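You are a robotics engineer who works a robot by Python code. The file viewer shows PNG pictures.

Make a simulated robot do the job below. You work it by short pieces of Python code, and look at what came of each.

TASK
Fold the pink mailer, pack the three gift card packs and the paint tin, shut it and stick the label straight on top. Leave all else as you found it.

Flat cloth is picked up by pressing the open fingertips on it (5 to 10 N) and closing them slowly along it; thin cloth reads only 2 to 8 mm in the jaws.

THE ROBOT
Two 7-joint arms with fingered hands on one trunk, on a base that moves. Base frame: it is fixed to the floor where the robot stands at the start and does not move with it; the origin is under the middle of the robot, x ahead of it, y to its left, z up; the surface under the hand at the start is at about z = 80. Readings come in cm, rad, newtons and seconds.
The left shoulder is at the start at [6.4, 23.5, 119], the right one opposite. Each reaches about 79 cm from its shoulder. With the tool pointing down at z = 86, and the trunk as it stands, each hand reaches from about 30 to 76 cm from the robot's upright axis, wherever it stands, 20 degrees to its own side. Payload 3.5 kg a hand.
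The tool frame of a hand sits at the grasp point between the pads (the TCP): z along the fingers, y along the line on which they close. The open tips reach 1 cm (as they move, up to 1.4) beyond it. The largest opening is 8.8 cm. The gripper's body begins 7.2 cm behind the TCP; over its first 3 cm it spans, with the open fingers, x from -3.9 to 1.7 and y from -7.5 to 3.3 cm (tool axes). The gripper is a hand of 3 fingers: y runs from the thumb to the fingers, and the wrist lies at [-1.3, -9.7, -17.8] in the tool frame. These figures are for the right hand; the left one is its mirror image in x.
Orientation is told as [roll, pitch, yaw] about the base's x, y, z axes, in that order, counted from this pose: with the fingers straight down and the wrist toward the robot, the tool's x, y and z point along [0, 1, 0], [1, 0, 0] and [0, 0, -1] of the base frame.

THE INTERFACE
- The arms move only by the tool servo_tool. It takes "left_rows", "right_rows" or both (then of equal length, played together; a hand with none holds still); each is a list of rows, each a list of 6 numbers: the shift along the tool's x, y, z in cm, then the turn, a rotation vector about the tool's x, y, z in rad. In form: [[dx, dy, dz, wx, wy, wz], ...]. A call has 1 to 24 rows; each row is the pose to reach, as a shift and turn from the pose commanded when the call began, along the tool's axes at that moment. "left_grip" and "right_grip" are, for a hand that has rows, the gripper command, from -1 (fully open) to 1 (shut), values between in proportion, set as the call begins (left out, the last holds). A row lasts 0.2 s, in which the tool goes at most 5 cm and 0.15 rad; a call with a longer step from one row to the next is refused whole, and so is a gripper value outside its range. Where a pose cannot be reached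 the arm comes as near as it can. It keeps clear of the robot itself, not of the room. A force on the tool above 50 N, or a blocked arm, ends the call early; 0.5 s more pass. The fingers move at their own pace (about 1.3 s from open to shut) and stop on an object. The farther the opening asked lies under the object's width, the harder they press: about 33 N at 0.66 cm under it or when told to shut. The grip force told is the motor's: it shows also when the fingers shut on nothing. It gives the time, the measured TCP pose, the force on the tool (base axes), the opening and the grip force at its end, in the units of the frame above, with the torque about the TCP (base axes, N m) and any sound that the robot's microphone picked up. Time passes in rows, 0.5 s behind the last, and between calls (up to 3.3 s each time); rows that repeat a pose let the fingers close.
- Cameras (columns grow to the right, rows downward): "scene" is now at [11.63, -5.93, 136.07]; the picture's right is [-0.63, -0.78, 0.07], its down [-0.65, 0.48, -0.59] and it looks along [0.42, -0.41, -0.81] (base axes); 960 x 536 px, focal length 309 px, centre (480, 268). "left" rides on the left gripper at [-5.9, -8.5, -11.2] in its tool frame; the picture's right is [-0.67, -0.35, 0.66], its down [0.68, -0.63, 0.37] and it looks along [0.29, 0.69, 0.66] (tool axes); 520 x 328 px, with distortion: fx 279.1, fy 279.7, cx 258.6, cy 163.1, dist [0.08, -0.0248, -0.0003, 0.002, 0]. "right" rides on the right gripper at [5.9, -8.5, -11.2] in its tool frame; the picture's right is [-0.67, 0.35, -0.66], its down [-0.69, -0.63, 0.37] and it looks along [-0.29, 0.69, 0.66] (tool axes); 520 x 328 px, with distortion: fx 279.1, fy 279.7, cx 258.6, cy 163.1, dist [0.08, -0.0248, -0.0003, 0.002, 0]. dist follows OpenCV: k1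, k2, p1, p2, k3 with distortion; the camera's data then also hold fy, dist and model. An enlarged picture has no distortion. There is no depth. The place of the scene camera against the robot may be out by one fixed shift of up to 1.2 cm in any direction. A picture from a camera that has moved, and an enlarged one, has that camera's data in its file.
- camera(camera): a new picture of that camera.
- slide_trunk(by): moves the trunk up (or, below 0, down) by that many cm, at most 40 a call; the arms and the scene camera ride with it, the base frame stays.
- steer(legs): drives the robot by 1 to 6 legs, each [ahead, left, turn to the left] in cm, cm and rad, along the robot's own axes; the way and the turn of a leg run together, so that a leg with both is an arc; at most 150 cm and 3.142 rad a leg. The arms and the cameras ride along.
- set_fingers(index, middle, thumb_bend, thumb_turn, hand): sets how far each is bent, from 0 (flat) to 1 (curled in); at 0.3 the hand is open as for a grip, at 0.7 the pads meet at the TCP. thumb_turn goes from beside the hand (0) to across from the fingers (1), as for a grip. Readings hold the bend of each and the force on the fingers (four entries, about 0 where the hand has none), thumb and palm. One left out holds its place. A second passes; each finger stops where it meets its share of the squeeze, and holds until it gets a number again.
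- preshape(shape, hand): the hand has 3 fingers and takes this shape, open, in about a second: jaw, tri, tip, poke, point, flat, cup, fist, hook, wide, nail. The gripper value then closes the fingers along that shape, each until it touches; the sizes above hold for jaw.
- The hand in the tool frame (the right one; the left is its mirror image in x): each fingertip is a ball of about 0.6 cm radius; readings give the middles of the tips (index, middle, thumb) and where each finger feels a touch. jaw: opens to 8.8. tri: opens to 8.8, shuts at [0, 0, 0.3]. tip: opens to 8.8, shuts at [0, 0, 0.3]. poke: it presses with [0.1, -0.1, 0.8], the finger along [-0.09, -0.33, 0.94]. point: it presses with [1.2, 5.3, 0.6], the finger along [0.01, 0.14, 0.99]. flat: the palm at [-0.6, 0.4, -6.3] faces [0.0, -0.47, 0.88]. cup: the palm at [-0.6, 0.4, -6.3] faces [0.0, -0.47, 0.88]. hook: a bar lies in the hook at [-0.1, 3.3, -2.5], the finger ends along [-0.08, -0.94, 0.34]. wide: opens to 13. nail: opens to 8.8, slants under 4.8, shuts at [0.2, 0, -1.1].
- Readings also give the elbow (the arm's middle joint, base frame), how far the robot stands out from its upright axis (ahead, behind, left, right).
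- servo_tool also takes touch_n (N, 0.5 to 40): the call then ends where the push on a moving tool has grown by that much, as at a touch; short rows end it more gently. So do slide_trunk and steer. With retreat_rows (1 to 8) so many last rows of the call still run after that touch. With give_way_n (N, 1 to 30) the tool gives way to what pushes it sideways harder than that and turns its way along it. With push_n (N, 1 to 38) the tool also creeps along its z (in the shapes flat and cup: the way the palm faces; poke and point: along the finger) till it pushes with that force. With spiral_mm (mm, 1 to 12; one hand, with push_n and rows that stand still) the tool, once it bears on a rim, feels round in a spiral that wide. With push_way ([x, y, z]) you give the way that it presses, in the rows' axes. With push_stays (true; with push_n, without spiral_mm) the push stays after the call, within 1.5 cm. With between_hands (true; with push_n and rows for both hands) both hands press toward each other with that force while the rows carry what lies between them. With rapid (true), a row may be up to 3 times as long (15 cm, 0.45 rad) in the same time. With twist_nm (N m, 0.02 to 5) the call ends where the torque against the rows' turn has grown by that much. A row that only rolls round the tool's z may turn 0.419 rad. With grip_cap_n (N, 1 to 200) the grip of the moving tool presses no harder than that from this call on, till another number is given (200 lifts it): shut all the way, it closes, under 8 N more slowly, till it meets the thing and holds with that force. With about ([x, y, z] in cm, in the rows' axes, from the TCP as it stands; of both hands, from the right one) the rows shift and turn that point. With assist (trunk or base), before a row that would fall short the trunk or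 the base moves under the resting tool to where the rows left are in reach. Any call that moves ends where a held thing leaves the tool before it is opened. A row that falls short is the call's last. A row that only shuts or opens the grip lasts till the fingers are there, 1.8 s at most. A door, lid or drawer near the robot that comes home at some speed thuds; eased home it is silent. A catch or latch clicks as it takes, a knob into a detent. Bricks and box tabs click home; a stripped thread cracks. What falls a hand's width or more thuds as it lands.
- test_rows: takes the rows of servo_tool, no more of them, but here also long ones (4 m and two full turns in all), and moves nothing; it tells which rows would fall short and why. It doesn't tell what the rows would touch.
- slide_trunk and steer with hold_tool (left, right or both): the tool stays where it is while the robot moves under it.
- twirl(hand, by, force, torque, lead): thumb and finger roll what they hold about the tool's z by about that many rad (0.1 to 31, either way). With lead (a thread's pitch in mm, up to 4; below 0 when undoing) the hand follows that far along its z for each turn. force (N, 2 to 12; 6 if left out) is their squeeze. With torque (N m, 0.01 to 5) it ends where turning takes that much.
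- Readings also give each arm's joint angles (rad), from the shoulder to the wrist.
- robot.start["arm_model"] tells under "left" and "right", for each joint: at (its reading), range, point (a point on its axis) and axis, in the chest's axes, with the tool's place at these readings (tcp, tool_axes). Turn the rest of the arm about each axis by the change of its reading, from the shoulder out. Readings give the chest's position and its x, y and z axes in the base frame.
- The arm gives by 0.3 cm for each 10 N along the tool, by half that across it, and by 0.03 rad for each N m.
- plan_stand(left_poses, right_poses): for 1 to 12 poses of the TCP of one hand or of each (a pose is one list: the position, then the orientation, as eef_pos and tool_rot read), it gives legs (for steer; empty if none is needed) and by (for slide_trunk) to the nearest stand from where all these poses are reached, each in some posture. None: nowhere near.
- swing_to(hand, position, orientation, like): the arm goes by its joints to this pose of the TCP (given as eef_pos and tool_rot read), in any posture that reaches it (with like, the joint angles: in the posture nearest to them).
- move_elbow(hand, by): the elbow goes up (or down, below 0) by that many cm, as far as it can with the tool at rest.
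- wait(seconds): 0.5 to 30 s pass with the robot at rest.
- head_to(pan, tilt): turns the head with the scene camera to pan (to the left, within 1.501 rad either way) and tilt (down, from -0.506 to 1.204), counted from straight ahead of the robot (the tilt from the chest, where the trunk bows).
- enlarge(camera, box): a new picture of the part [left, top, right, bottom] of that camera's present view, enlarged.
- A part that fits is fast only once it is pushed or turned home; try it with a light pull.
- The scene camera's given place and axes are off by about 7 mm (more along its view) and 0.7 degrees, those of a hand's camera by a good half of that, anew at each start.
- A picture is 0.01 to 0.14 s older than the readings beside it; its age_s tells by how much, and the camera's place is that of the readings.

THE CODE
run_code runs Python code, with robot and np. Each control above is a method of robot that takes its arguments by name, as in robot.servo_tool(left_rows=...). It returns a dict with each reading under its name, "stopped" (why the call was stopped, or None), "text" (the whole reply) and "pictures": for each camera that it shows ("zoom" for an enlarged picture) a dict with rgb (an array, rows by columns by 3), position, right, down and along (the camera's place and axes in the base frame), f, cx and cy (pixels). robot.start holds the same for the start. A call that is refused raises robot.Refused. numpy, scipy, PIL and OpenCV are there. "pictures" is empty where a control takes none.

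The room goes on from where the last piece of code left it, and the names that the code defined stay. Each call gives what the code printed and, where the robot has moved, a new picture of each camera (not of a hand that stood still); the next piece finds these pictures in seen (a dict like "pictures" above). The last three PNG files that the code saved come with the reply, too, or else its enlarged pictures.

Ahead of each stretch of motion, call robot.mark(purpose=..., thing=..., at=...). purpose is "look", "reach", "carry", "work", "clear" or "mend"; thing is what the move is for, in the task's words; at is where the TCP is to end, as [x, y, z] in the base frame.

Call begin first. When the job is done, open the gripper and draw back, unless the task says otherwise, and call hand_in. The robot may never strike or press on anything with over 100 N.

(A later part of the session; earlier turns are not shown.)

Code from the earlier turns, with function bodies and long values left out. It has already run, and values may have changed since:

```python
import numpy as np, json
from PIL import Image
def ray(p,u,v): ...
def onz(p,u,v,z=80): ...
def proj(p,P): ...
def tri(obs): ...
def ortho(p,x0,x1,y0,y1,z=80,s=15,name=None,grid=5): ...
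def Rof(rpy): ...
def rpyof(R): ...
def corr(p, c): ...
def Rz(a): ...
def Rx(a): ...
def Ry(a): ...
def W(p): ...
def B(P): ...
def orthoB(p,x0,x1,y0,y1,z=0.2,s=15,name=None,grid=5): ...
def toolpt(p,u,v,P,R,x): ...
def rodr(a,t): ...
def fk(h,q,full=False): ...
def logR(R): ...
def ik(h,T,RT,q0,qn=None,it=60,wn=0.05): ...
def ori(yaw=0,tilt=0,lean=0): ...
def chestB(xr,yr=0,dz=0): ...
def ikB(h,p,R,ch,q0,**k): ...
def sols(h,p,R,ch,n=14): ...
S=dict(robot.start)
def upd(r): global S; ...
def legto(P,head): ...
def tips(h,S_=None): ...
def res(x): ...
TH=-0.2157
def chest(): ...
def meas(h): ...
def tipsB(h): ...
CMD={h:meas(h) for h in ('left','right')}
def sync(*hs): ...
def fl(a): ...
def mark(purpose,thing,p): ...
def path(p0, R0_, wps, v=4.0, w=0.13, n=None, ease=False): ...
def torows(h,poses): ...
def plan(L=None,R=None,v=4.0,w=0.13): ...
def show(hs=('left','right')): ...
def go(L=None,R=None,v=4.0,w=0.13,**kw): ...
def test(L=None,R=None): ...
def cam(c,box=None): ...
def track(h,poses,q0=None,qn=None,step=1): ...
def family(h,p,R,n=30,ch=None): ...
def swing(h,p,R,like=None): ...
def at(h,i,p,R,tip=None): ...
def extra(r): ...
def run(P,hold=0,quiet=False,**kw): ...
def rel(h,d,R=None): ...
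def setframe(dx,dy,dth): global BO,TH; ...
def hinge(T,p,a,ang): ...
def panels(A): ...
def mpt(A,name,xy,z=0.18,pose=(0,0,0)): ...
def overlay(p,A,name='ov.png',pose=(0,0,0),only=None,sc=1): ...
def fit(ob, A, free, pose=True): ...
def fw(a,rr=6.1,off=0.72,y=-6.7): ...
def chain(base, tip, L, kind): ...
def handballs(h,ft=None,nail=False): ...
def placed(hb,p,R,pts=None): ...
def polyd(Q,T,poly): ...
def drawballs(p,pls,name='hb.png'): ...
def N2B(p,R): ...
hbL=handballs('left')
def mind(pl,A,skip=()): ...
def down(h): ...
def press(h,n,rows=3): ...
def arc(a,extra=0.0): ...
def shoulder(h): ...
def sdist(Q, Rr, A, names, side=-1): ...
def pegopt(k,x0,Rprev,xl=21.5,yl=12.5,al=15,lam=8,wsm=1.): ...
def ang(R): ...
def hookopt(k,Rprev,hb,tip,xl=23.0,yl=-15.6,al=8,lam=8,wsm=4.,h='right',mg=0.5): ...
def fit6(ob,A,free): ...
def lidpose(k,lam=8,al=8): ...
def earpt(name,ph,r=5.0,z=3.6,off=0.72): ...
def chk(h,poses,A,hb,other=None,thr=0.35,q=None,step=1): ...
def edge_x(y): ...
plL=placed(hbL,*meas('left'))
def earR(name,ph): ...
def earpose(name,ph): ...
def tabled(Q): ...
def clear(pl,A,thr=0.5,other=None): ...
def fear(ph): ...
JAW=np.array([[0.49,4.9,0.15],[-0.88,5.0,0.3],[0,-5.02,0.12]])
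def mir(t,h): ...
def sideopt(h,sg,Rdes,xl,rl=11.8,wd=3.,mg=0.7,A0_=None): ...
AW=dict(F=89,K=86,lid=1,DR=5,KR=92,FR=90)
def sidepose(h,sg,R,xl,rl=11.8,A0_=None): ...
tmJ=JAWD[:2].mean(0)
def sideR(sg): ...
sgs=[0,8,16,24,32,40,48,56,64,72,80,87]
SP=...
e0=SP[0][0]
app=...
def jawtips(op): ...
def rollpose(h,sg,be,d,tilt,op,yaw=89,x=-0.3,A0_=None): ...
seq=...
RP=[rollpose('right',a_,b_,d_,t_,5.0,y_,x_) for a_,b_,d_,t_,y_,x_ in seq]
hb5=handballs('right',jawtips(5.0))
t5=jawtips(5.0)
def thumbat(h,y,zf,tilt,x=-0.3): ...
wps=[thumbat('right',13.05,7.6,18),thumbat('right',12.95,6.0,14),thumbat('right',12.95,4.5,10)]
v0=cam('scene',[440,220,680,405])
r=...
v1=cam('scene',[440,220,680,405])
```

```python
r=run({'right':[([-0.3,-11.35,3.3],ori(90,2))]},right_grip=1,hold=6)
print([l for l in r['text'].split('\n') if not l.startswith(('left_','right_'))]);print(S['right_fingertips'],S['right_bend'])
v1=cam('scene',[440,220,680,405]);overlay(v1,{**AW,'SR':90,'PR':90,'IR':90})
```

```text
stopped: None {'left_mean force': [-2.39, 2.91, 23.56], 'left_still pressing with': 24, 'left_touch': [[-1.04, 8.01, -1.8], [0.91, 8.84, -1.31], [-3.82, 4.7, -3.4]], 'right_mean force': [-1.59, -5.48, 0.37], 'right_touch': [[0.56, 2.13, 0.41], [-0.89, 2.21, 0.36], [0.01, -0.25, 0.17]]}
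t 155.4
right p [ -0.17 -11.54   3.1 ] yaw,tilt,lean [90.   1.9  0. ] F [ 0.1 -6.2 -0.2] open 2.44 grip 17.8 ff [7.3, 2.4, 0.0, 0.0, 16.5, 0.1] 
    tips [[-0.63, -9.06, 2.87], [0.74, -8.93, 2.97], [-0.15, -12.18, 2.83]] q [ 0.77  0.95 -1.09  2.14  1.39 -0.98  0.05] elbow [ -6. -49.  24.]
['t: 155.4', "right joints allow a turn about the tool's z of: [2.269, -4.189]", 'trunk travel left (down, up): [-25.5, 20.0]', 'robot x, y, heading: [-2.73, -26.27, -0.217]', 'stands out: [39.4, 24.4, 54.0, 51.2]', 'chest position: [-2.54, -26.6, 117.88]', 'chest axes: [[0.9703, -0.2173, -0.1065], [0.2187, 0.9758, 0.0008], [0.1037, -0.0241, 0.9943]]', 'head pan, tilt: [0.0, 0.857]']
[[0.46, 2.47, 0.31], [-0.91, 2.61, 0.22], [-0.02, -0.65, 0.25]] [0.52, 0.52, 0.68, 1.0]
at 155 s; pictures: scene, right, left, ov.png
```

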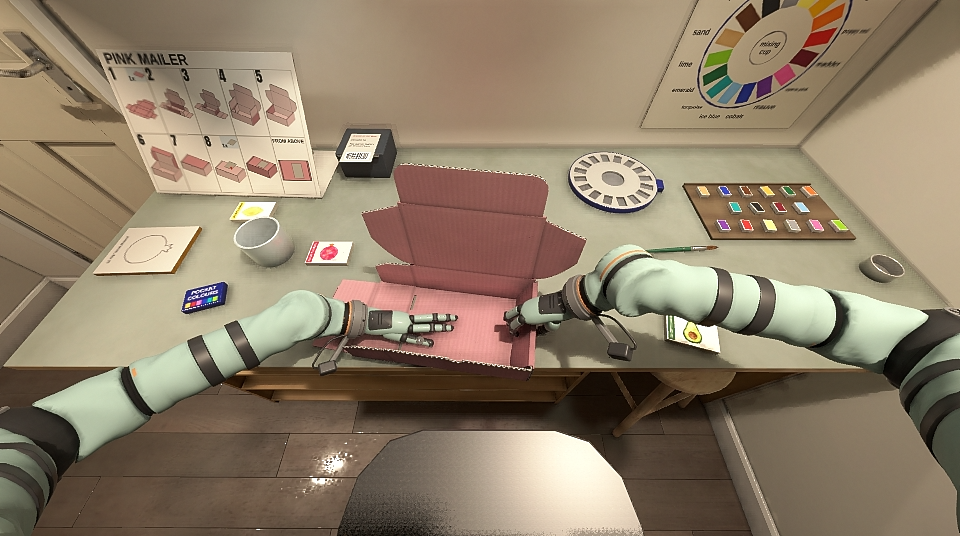

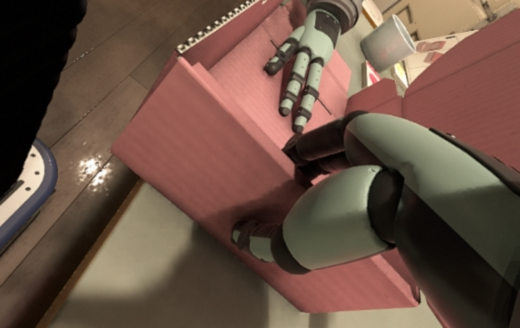

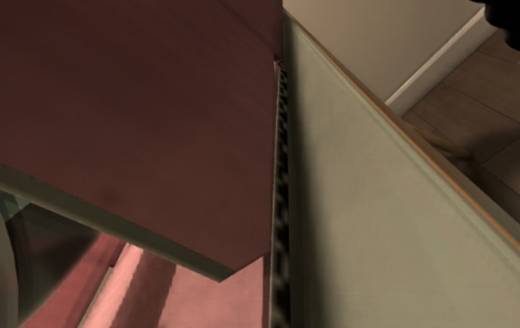

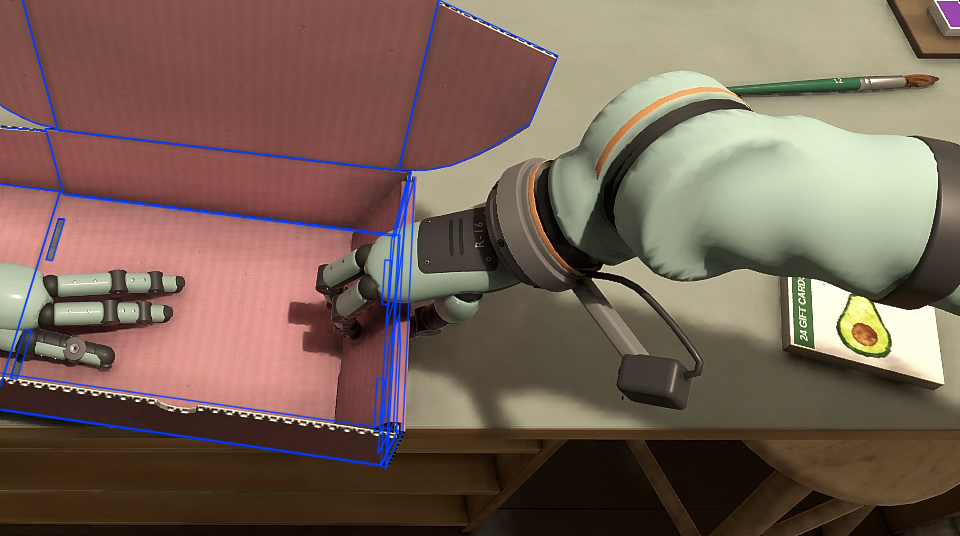

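```python
z1=cam('scene',[490,270,570,385]);z2=cam('right',[90,20,300,230])
overlay(z1,{**AW,'SR':92,'PR':110,'IR':47},'ov.png',only=['SR','IR','sRN','sRF'])
Image.fromarray(z1['rgb']).save('z1.png');Image.fromarray(z2['rgb']).resize((1040,654),Image.BICUBIC).save('z2.png')
```

```text
at 155 s; pictures: ov.png, z1.png, z2.png
```

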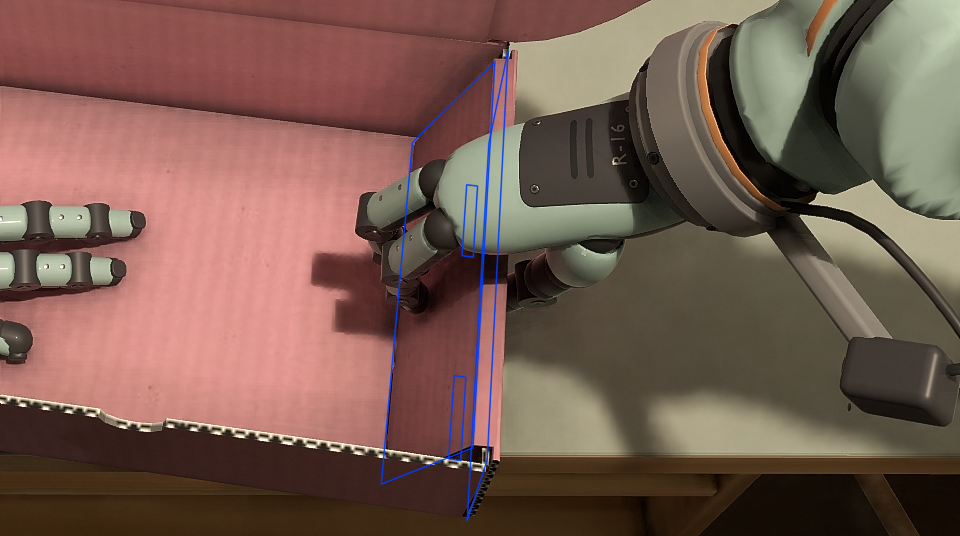

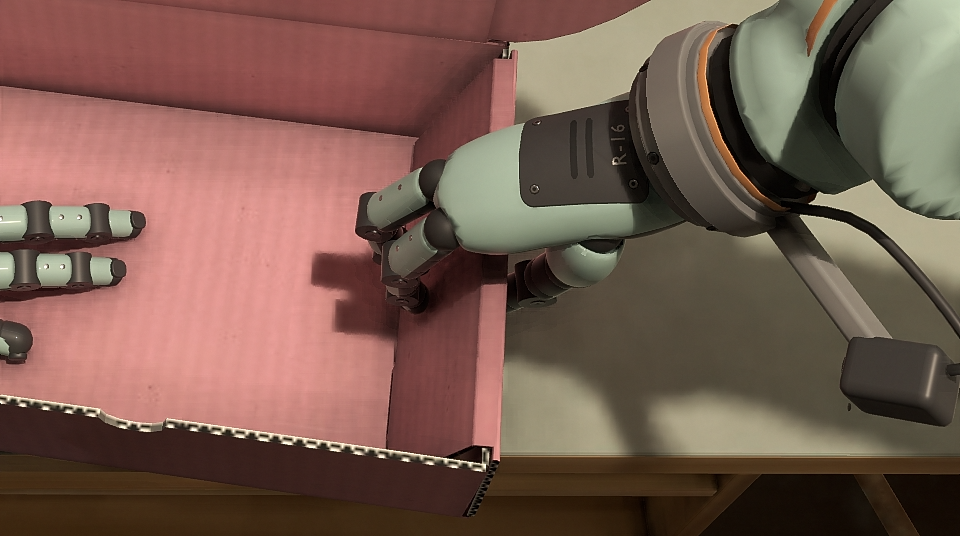

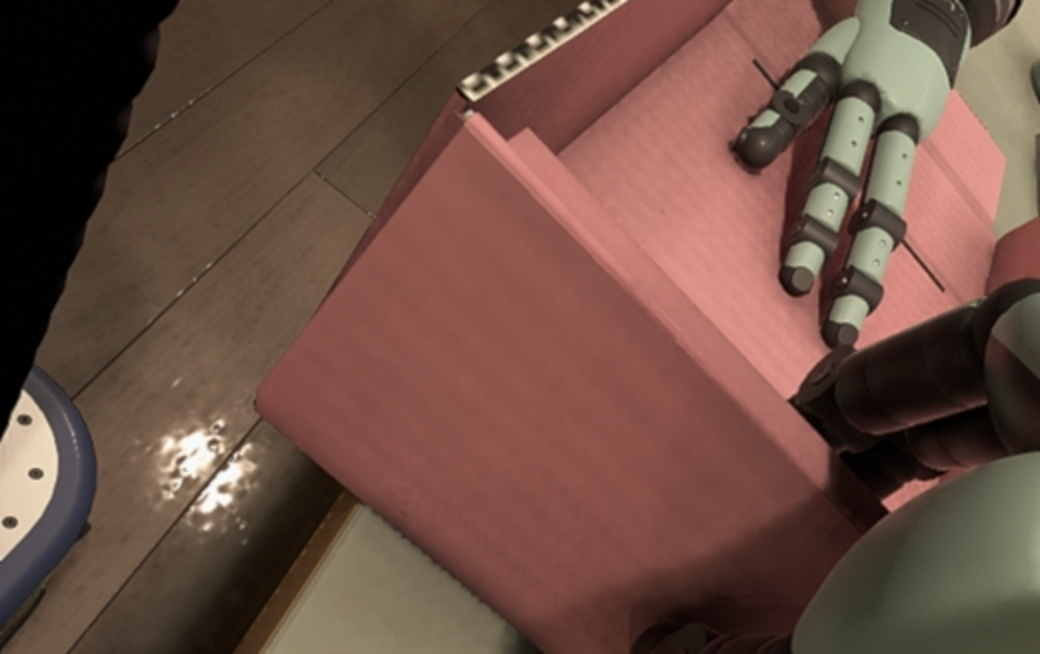

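```python
def snd(r): return [l for l in r['text'].split('\n') if 'sound' in l.lower() or 'click' in l.lower() or 'heard' in l.lower()]
r=run({'right':[([-0.3,-11.65,3.1],ori(90,2))]},right_grip=1,grip_cap_n=200,hold=7)
print(snd(r));print(S['right_fingertips'],S['right_bend'])
z1=cam('scene',[490,270,570,385])
```

```text
Traceback (most recent call last):
  File "code67", line 2, in <module>
    r=run({'right':[([-0.3,-11.65,3.1],ori(90,2))]},right_grip=1,grip_cap_n=200,hold=7)
  File "code21", line 5, in run
    a={h+'_rows':torows(h,x[i:i+sz]) for h,x in P.items()}
                 ~~~~~~^^^^^^^^^^^^^
  File "code15", line 24, in torows
    p0,r0=CMD[h];return [fl(np.r_[(p-p0)@r0,logR(r0.T@r)]) for p,r in poses]
                                   ~^~~
TypeError: unsupported operand type(s) for -: 'list' and 'list'
at 155 s; pictures: none, as the robot has not moved
```

```python
_run=run
def run(P,**kw): return _run({h:[(np.array(a[0],float),a[1]) for a in x] for h,x in P.items()},**kw)
CMD['right']=(np.array(CMD['right'][0],float),CMD['right'][1])
r=run({'right':[([-0.3,-11.65,3.1],ori(90,2))]},right_grip=1,grip_cap_n=200,hold=7)
print(snd(r));print(S['right_fingertips'],S['right_bend'])
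z1=cam('scene',[490,270,570,385])
```

```text
stopped: None {'left_mean force': [-1.11, 4.81, 23.62], 'left_still pressing with': 24, 'left_touch': [[-1.01, 7.88, -1.7], [0.89, 8.73, -1.15], None], 'right_mean force': [-3.58, -8.87, 1.22], 'right_touch': [[0.35, 1.34, 0.15], [-0.91, 1.31, 0.09], [0.01, 0.37, 0.18]], 'heard': 'click, click'}
t 157.5
right p [ -0.24 -12.1    3.02] yaw,tilt,lean [90.   1.8  0. ] F [ -0.4 -11.8   0.9] open 1.27 grip 33.2 ff [12.6, 5.3, 0.0, 0.1, 29.5, 0.0] 
    tips [[-0.68, -10.44, 2.81], [0.63, -10.41, 2.98], [-0.35, -12.1, 2.86]] q [ 0.76  0.96 -1.09  2.14  1.4  -0.98  0.03] elbow [ -6. -50.  24.]
['heard: click, click']
[[0.44, 1.66, 0.26], [-0.87, 1.69, 0.09], [0.11, 0.0, 0.16]] [0.62, 0.61, 0.71, 1.0]
at 157 s; pictures: scene, right, 195_zoom.png
```

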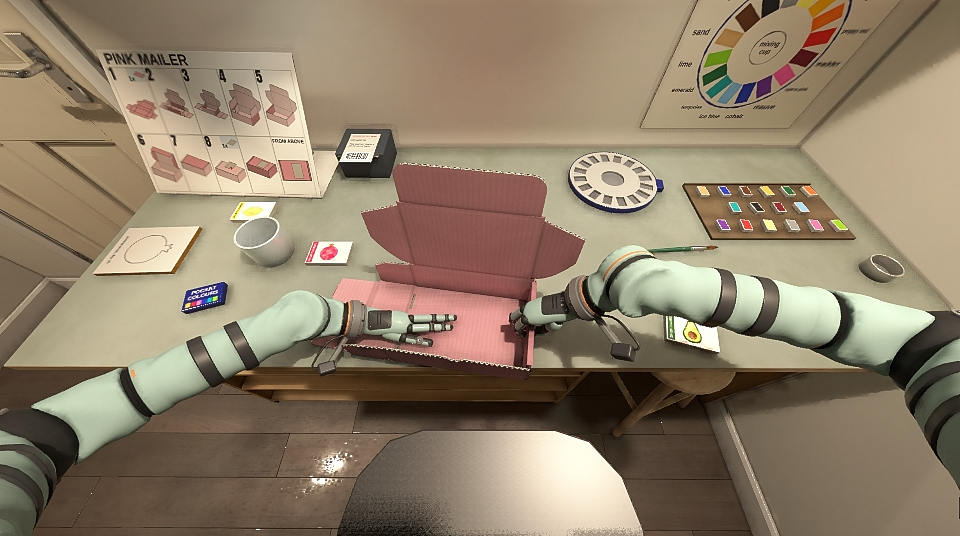

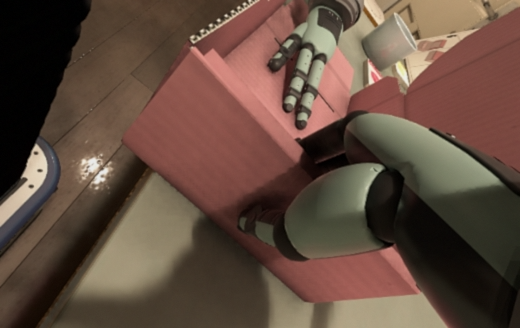

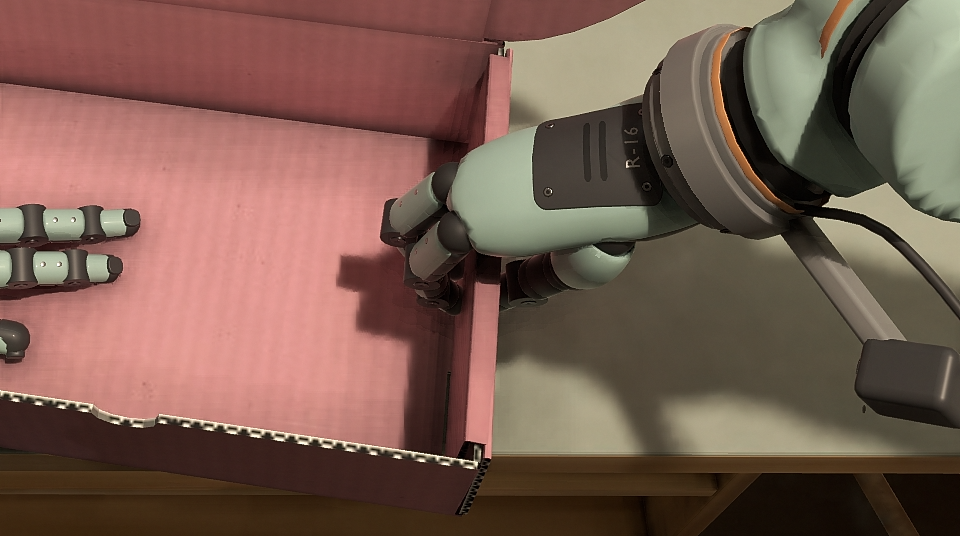

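```python
O0=np.array([45.38,-37.18,80.05]);T0=-0.2157
def toO(p): return (W(p)-O0)@Rz(T0)
def fromO(p): return B(O0+Rz(T0)@np.array(p,float))
print('box in table frame',toO([0,0,0]),np.degrees(TH-T0))
c0=toO([0,0,0]);o=fromO([c0[0]+0.3,-1.5,0]);dth=np.radians(8.5)-(TH-T0);print(o,np.degrees(dth))
sync('right','left')
upL=[rel('left',[0.6,2.0,1.8]),rel('left',[1.0,4.5,8])]
for p_,R_ in path(*CMD['left'],upL,v=1.5): print([x for x in clear(placed(hbL,p_,R_),{**AW},0.8) if x[0] in('F','FL','KL','DL','K','lid')],end=' ')
mark('clear','pink mailer base',upL[-1][0])
r=go(L=upL,v=2.5,quiet=True);sync('right')
Rw=N2B(*CMD['right'])
hovL=N2B([3,28,9],ori(-100,6))
mark('carry','turn the pink mailer',Rw[0])
r=go(L=[hovL],R=[Rw],v=1.6,w=0.06)
setframe(o[0],o[1],dth)
AW=dict(F=89,K=86,lid=1,DR=5,KR=90,FR=90,SR=90,PR=90,IR=90)
v1=cam('scene',[300,150,660,400]);overlay(v1,AW)
```

```text
box in table frame [-13.582   3.55    0.   ] -8.367571194985462
[ 1.032 -4.952  0.   ] 16.867571194985466
[] [] [] [] [] [] [] stopped: None {'right_touch': [[0.4, 1.62, 0.22], [-0.87, 1.59, 0.17], [0.11, 0.67, -0.07]], 'heard': 'click, click, click, click'}
stopped: None {'right_touch': [[0.37, 1.64, 0.11], [-0.86, 1.54, 0.03], [0.01, 0.57, -0.05]]}
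t 161.0
left p [-4.15 22.75  9.18] yaw,tilt,lean [-83.1   6.2  -0.2] F [ 0.8 -0.4  0. ] open 0.0 grip 0.0 ff [0.0, 0.0, 0.1, 0.1, 0.0, 0.0] 
    tips [[-4.22, 14.82, 12.04], [-2.23, 14.44, 11.36], [-7.02, 18.09, 13.6]] q [ 0.53  1.49 -0.77  2.02  2.4  -1.06 -1.  ] elbow [-29.  46.  35.]
right p [  4.07 -16.01   3.01] yaw,tilt,lean [107.    2.2   0. ] F [0.2 0.5 0.1] open 1.39 grip 33.1 ff [16.1, 7.4, 0.0, 0.0, 23.0, 0.0] 
    tips [[3.19, -14.29, 2.81], [4.48, -14.02, 2.99], [3.94, -15.75, 3.02]] q [ 0.83  1.02 -1.06  1.9   1.95 -1.08 -0.64] elbow [ -6. -51.  27.]
frame [ 32.085 -35.802  80.05 ] -0.06734701358048195
at 161 s; pictures: scene, right, left, ov.png
```

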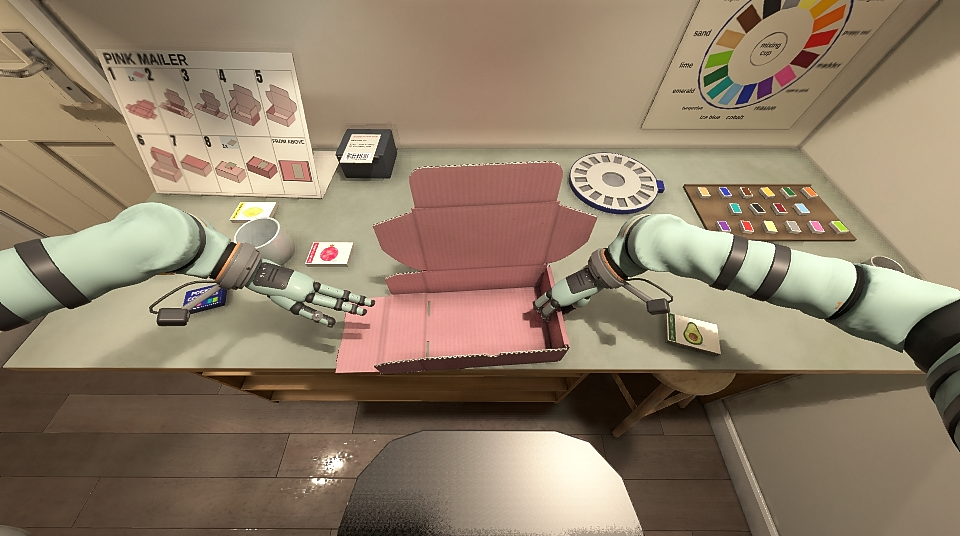

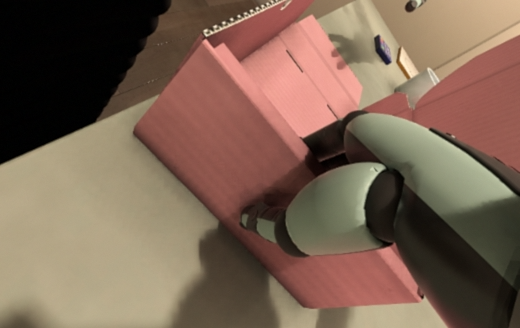

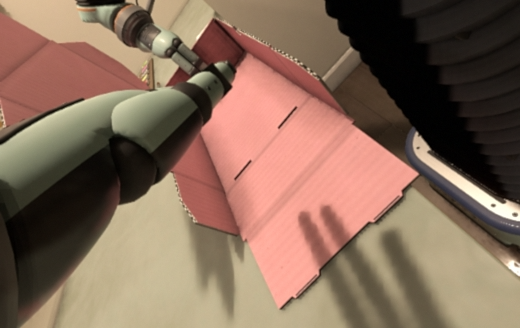

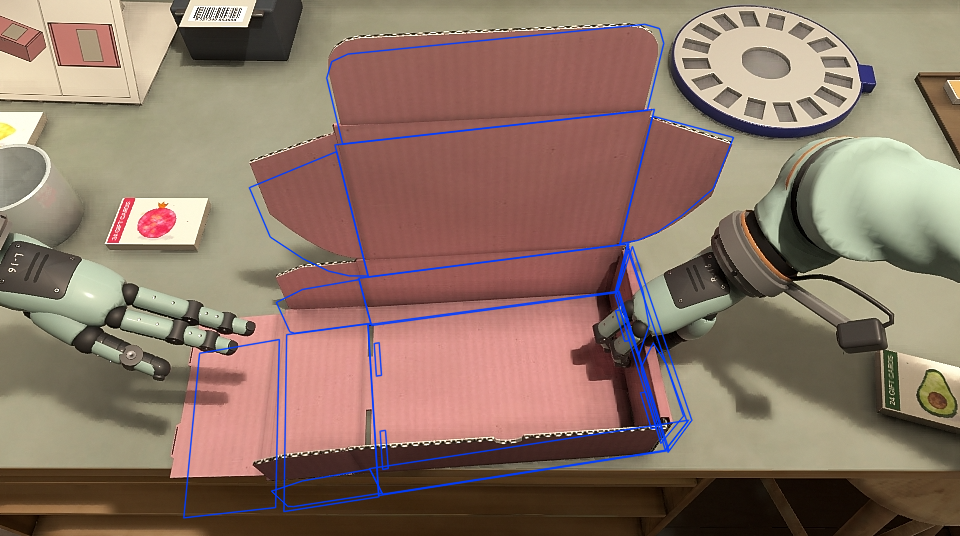

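```python
a,t,R6=fit6([(v1,'base',(4.1,11.23),(371,341)),(v1,'base',(-4.1,11.23),(369,427)),(v1,'IL',(-7.1,27),(171,476)),(v1,'SL',(7.8,19.3),(278,315)),(v1,'DL',(27.1,17.15),(250,162)),(v1,'DR',(27.1,-17.15),(733,140)),(v1,'lid',(30.1,10.8),(334,127)),(v1,'lid',(30.1,-10.8),(653,115)),(v1,'KL',(13.2,18.85),(276,276)),(v1,'FL',(-13.2,18.85),(254,465)),(v1,'F',(-15.05,-1.05),(522,437)),(v1,'F',(-15.05,-11.6),(666,428))],AW,['F','K','lid'])
setframe(t[0],t[1],logR(R6)[2]);print('box in table frame',toO([0,0,0]),np.degrees(TH-T0),[round(edge_x(y),1) for y in (27,24,12,0,-12)]);show(['right'])
z1=cam('scene',[510,250,600,375])
```

```text
[ 1.154  0.918 -0.31 ] [ 0.576 -1.152 -4.302] {'F': 86.6, 'K': 82.9, 'lid': 4.9} [-1.3 -0.7 -0.9  1.8 -0.5  3.2  5.3 -5.1  0.   0.8 -2.   4.2 -0.   0.  -0.9 -3.2 -1.8 -0.9 -0.7 -1.4  2.1  0.9  1.  -0.4 -0.1 -0.2  0.2]
frame [ 33.297 -34.965  80.05 ] -0.1424320902460124
box in table frame [-12.277  -0.422   0.   ] 4.197942002648888 [np.float64(-6.4), np.float64(-6.6), np.float64(-7.5), np.float64(-8.3), np.float64(-9.2)]
right p [ -0.52 -12.46   3.01] yaw,tilt,lean [94.4  2.2  0. ] F [0.3 0.5 0.1] open 1.39 grip 33.1 ff [16.1, 7.4, 0.0, 0.0, 23.0, 0.0] 
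    tips [[-1.01, -10.59, 2.81], [0.32, -10.6, 2.99], [-0.59, -12.17, 3.02]] q [ 0.83  1.02 -1.06  1.9   1.95 -1.08 -0.64] elbow [-17. -44.  27.]
at 161 s; pictures: 201_zoom.png
```

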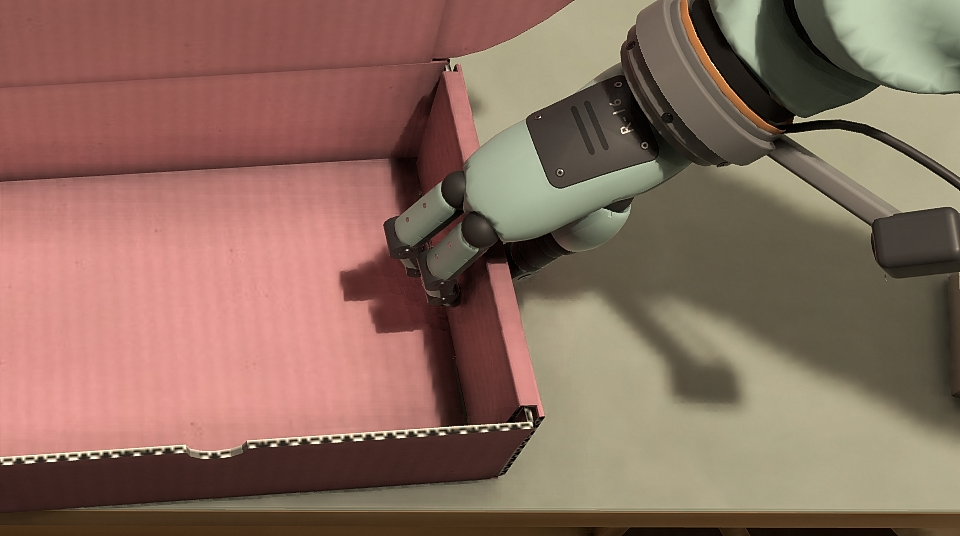

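```python
o=np.array([-1.3,0,0]);dth=np.radians(4.3)
Rw=N2B(*CMD['right'])
mark('carry','turn the pink mailer',Rw[0])
r=go(R=[Rw],v=0.8,w=0.03,quiet=True)
setframe(o[0],o[1],dth)
mark('clear','right wall of the pink mailer',CMD['right'][0]+[0,0,6])
r=run({'right':[rel('right',[0,0.3,0])]},right_grip=0.1,hold=2);print(snd(r))
v1=cam('scene',[300,150,660,400]);overlay(v1,AW)
z1=cam('scene',[510,250,600,375])
```

```text
stopped: None {'right_touch': [[0.43, 1.59, 0.2], [-0.86, 1.34, -0.04], [0.02, 0.68, -0.01]]}
frame [ 32.011 -34.78   80.05 ] -0.06738293241025622
stopped: None {'left_mean force': [0.08, -0.28, 0.38], 'right_mean force': [-0.1, -0.33, 0.74]}
t 163.8
right p [ -0.47 -12.28   3.08] yaw,tilt,lean [94.5  2.1  0.2] F [-0.3 -0.1  0. ] open 3.79 grip 0.0 ff [0.1, 0.1, 0.0, 0.0, 0.1, 0.0] 
    tips [[-1.18, -9.26, 2.89], [0.31, -9.15, 2.95], [-0.31, -14.04, 2.83]] q [ 0.84  1.   -1.07  1.9   1.99 -1.12 -0.69] elbow [-19. -42.  27.]
[]
at 164 s; pictures: scene, right, ov.png
```

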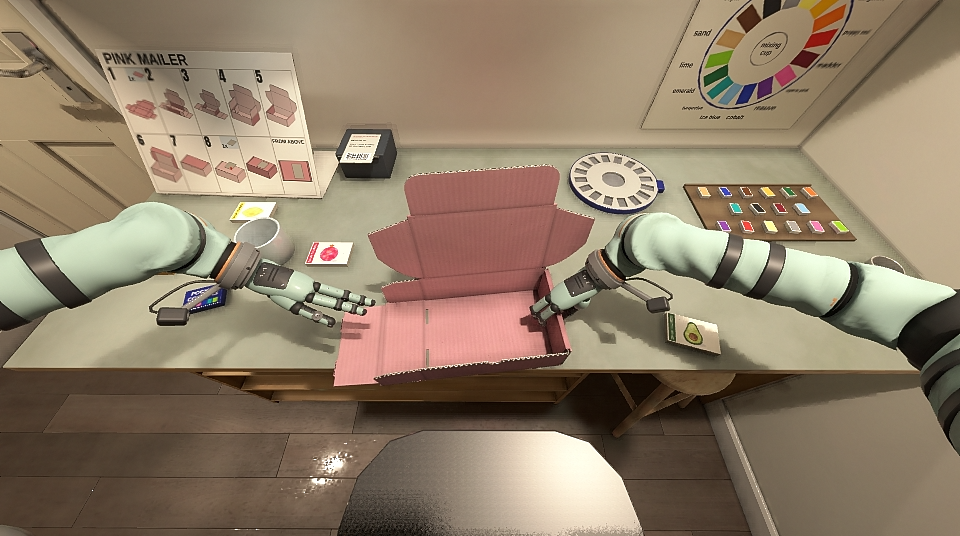

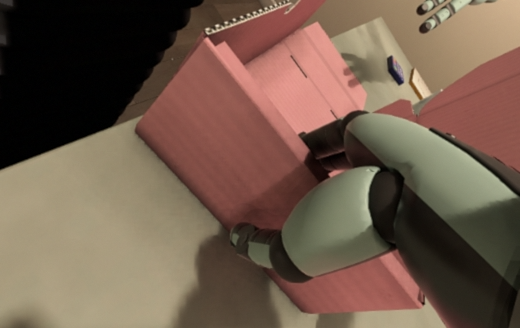

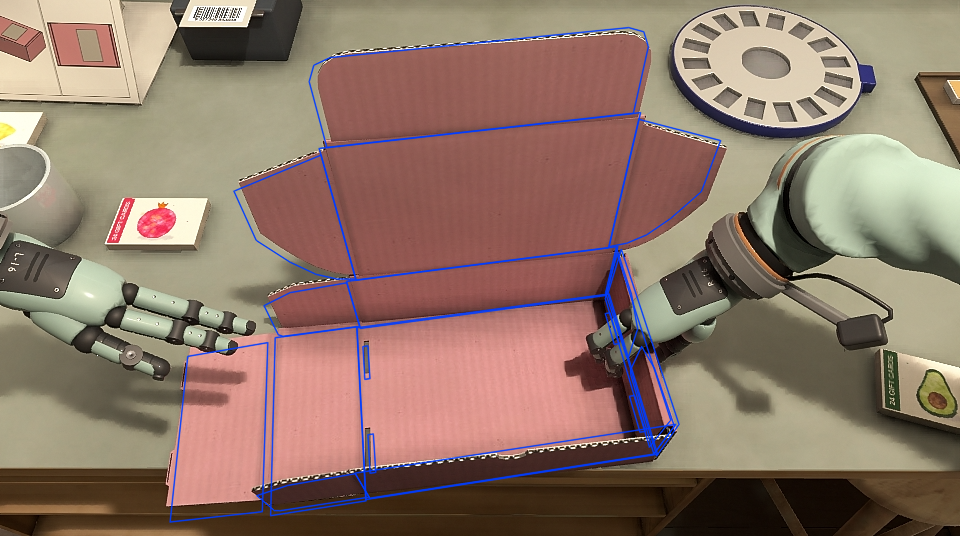

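```python
v2=cam('scene',[325,270,585,395])
a,ps=fit([(v1,'base',(4.1,11.23),(366,357)),(v1,'base',(-4.1,11.23),(367,447)),(v1,'IL',(-7.1,27),(167,506)),(v1,'DL',(27.1,17.15),(239,181)),(v1,'DR',(27.1,-17.15),(725,148)),(v1,'lid',(30.1,10.8),(324,146)),(v1,'lid',(30.1,-10.8),(644,119)),(v1,'KL',(13.2,18.85),(265,297)),(v1,'FL',(-13.2,18.85),(253,490)),(v1,'F',(-15.05,-1.05),(526,450)),(v1,'F',(-15.05,-11.6),(671,435))],AW,['F','K','lid','FL','KL','DL','DR'])
setframe(*ps);AW.update({k:round(float(a[k])) for k in ['F','K','lid','FL','KL','DL','DR']});print('box in table frame',toO([0,0,0]),np.degrees(TH-T0),[round(edge_x(y),1) for y in (27,24,12,0,-12)])
overlay(v2,AW)
```

```text
pose [ 0.089  0.122 -0.04 ] {'F': 86.4, 'K': 76.8, 'lid': 15.3, 'FL': -1.3, 'KL': 8.3, 'DL': -1.1, 'DR': 5.8} res [ 0.1 -0.7  0.5 -0.2 -0.8  0.6 -0.3 -0.  -0.4  0.1 -1.3 -0.4  0.9  0.1  1.9 -0.1 -2.4 -0.1  1.1  0.3  1.1 -0.8]
frame [ 32.108 -34.664  80.05 ] -0.1074306501557897
box in table frame [-13.503  -0.383   0.   ] 6.203376796698647 [np.float64(-4.2), np.float64(-4.5), np.float64(-5.8), np.float64(-7.1), np.float64(-8.4)]
at 164 s; pictures: ov.png
```

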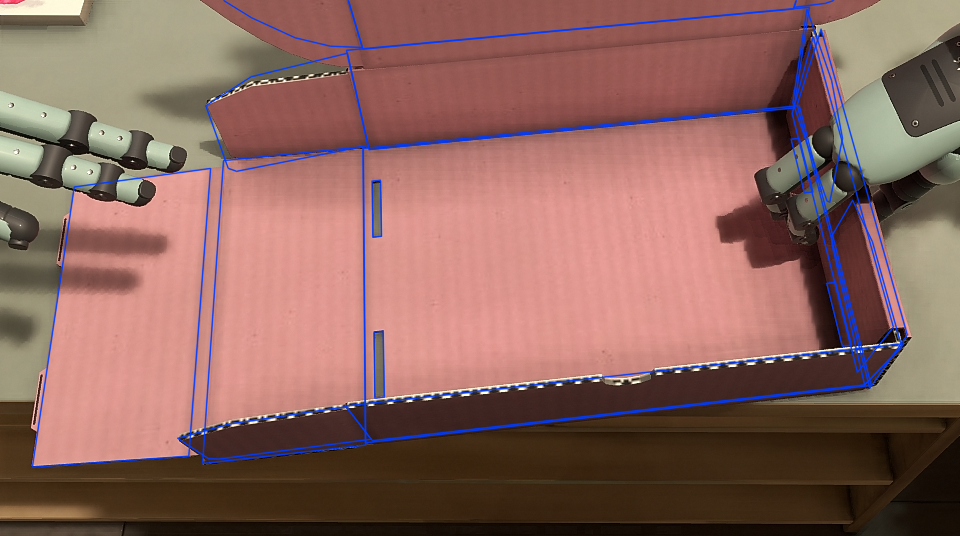

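```python
AW.update(dict(F=86,K=86,lid=1,FL=0,KL=0,DL=0,DR=5))
r=upd(robot.preshape(shape='jaw',hand='left'));JL=np.array(S['left_fingertips']);print(JL)
hbLj=handballs('left',JL)
Rk=ori(-114,2)
lw=[at('left',0,[9.5,22.5,7],ori(-110,4),JL[0]),at('left',0,[10.2,19.5,3.0],Rk,JL[0]),at('left',0,[9.4,15.0,1.55],Rk,JL[0])]
RH=ori(84,0)
rw=[rel('right',[0,0.3,5.9]),([-0.8,-7.5,9.2],ori(88,1)),([-1,-3.8,6],RH),([-1,-3.6,2.0],RH)]
P=plan(L=lw,R=rw,v=2.4)
hb4=handballs('right')
q=chk('left',P['left'],AW,hbLj,None,thr=0.5,step=4);q=chk('right',P['right'],AW,hb4,None,thr=0.4,step=4)
print(clear(placed(hbLj,*at('left',0,[8.55,15,1.55],Rk,JL[0])),AW,0.6))
```

```text
[[-0.53  4.99  0.18]
 [ 0.81  5.08  0.34]
 [-0.83 -4.29  0.29]]
0 [ 4.1 27.   8.6] [-100.    6.   -0.] [ 0.61  1.4  -0.8   1.91  2.41 -1.17 -1.  ] 0.0 []
4 [11.9 26.4  6. ] [-111.    4.    0.] [ 0.84  1.12 -0.9   1.47  2.48 -1.52 -1.08] 0.0 []
8 [11.9 19.3  1.6] [-114.    2.    0.] [ 0.88  0.92 -0.98  1.41  2.3  -1.44 -1.05] 0.0 [('table', 't2', 0.5)]
0 [ -0.  -12.3   5.2] [97.  2.  0.] [ 0.88  1.03 -1.06  1.92  2.03 -1.14 -0.66] 0.0 []
4 [-0.8 -7.3  9. ] [88.  1.  0.] [ 0.99  1.   -1.11  2.08  1.8  -1.06 -0.22] 0.0 []
8 [-1.  -3.6  2. ] [84. -0.  0.] [ 0.91  0.82 -1.2   1.97  1.51 -0.99 -0.11] 0.0 []
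[('KL', 'i0', -0.3), ('KL', 'i1', -0.3), ('KL', 'i2', -0.2), ('table', 't2', 0.5)]
at 165 s; pictures: scene, left
```

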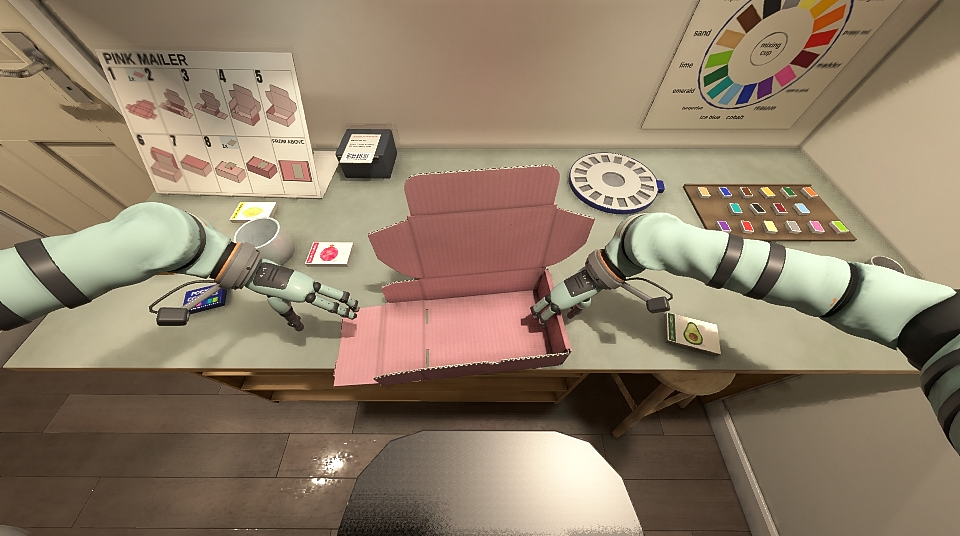

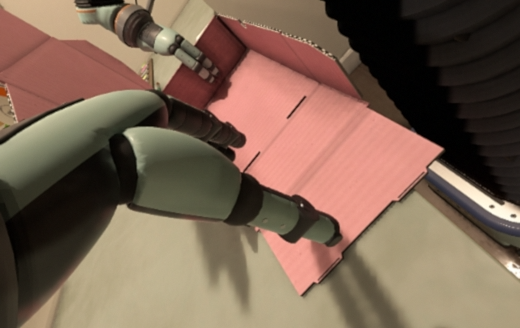

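```python
JL=mir(JAW,'left');hbLj=handballs('left',JL)
Rk=ori(-114,2,-8)
lw=[at('left',0,[9.5,22.5,7],ori(-110,4,-4),JL[0]),at('left',0,[10.0,19.0,3.0],Rk,JL[0]),at('left',0,[9.2,14.2,1.6],Rk,JL[0])]
print(clear(placed(hbLj,*at('left',0,[8.55,14.2,1.6],Rk,JL[0])),AW,0.6))
mark('reach','back left ear of the pink mailer',lw[-1][0])
r=go(L=lw,R=rw,v=2.4,left_grip=-1)
nd=at('left',0,[7.55,14.2,1.6],Rk,JL[0])
mark('work','nudge the pink mailer over the table edge',nd[0])
r=go(L=[nd],R=[([-1.3,-3.6,1.3],RH)],v=0.5,quiet=True)
press('right',22,4);show()
v2=cam('scene',[325,270,585,395]);overlay(v2,AW)
```

```text
[('KL', 'i0', 0.1), ('KL', 'i1', -0.0), ('KL', 'i2', -0.0), ('table', 't2', 0.6)]
t 167.1
left p [11.76 18.5   1.47] yaw,tilt,lean [-114.1    2.    -8.2] F [-0.2  0.3  0.3] open 8.58 grip 0.1 ff [0.0, 0.1, 0.1, 0.1, 0.0, 0.0] 
    tips [[9.33, 14.28, 1.51], [10.42, 13.56, 1.19], [13.67, 23.09, 1.24]] q [ 0.95  0.86 -1.02  1.32  2.39 -1.58 -0.93] elbow [-4. 42. 26.]
right p [-1.11 -3.66  1.91] yaw,tilt,lean [84.4 -0.2  0.1] F [-1.  -0.3  0.1] open 4.04 grip 0.0 ff [0.0, 0.0, 0.0, 0.0, 0.2, 0.0] 
    tips [[-1.39, -0.97, 1.6], [0.01, -1.13, 1.64], [-1.42, -6.24, 1.73]] q [ 0.91  0.82 -1.2   1.99  1.5  -1.   -0.09] elbow [-13. -39.  24.]
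None {'left_mean force': [0.56, -0.12, -0.01], 'left_touch': [[-0.89, 5.4, 0.58], None, None], 'right_mean force': [0.28, -1.02, 18.74], 'right_still pressing with': 22, 'right_touch': [[0.85, 2.71, 1.04], [-0.77, 2.39, 0.95], [0.26, -2.94, 0.99]]}
left p [10.01 18.38  1.58] yaw,tilt,lean [-114.1    2.1   -8.2] F [ 0.1 -0.6  0.9] open 8.5 grip 0.1 ff [0.5, 0.1, 0.0, 0.0, 0.1, 0.1] 
    tips [[7.58, 14.22, 1.53], [8.68, 13.44, 1.31], [11.92, 22.98, 1.34]] q [ 0.93  0.9  -1.04  1.41  2.38 -1.52 -0.92] elbow [-4. 44. 27.]
right p [-1.37 -3.49  1.16] yaw,tilt,lean [83.8 -0.1  0.1] F [-0.4 -1.2 25.7] open 3.91 grip 0.0 ff [11.1, 2.2, 0.0, 0.0, 12.3, 0.0] 
    tips [[-1.57, -0.96, 0.93], [-0.24, -1.08, 0.86], [-1.57, -6.05, 0.74]] q [ 0.89  0.81 -1.2   1.98  1.48 -0.99 -0.08] elbow [-14. -39.  23.]
at 170 s; pictures: scene, right, left, ov.png
```

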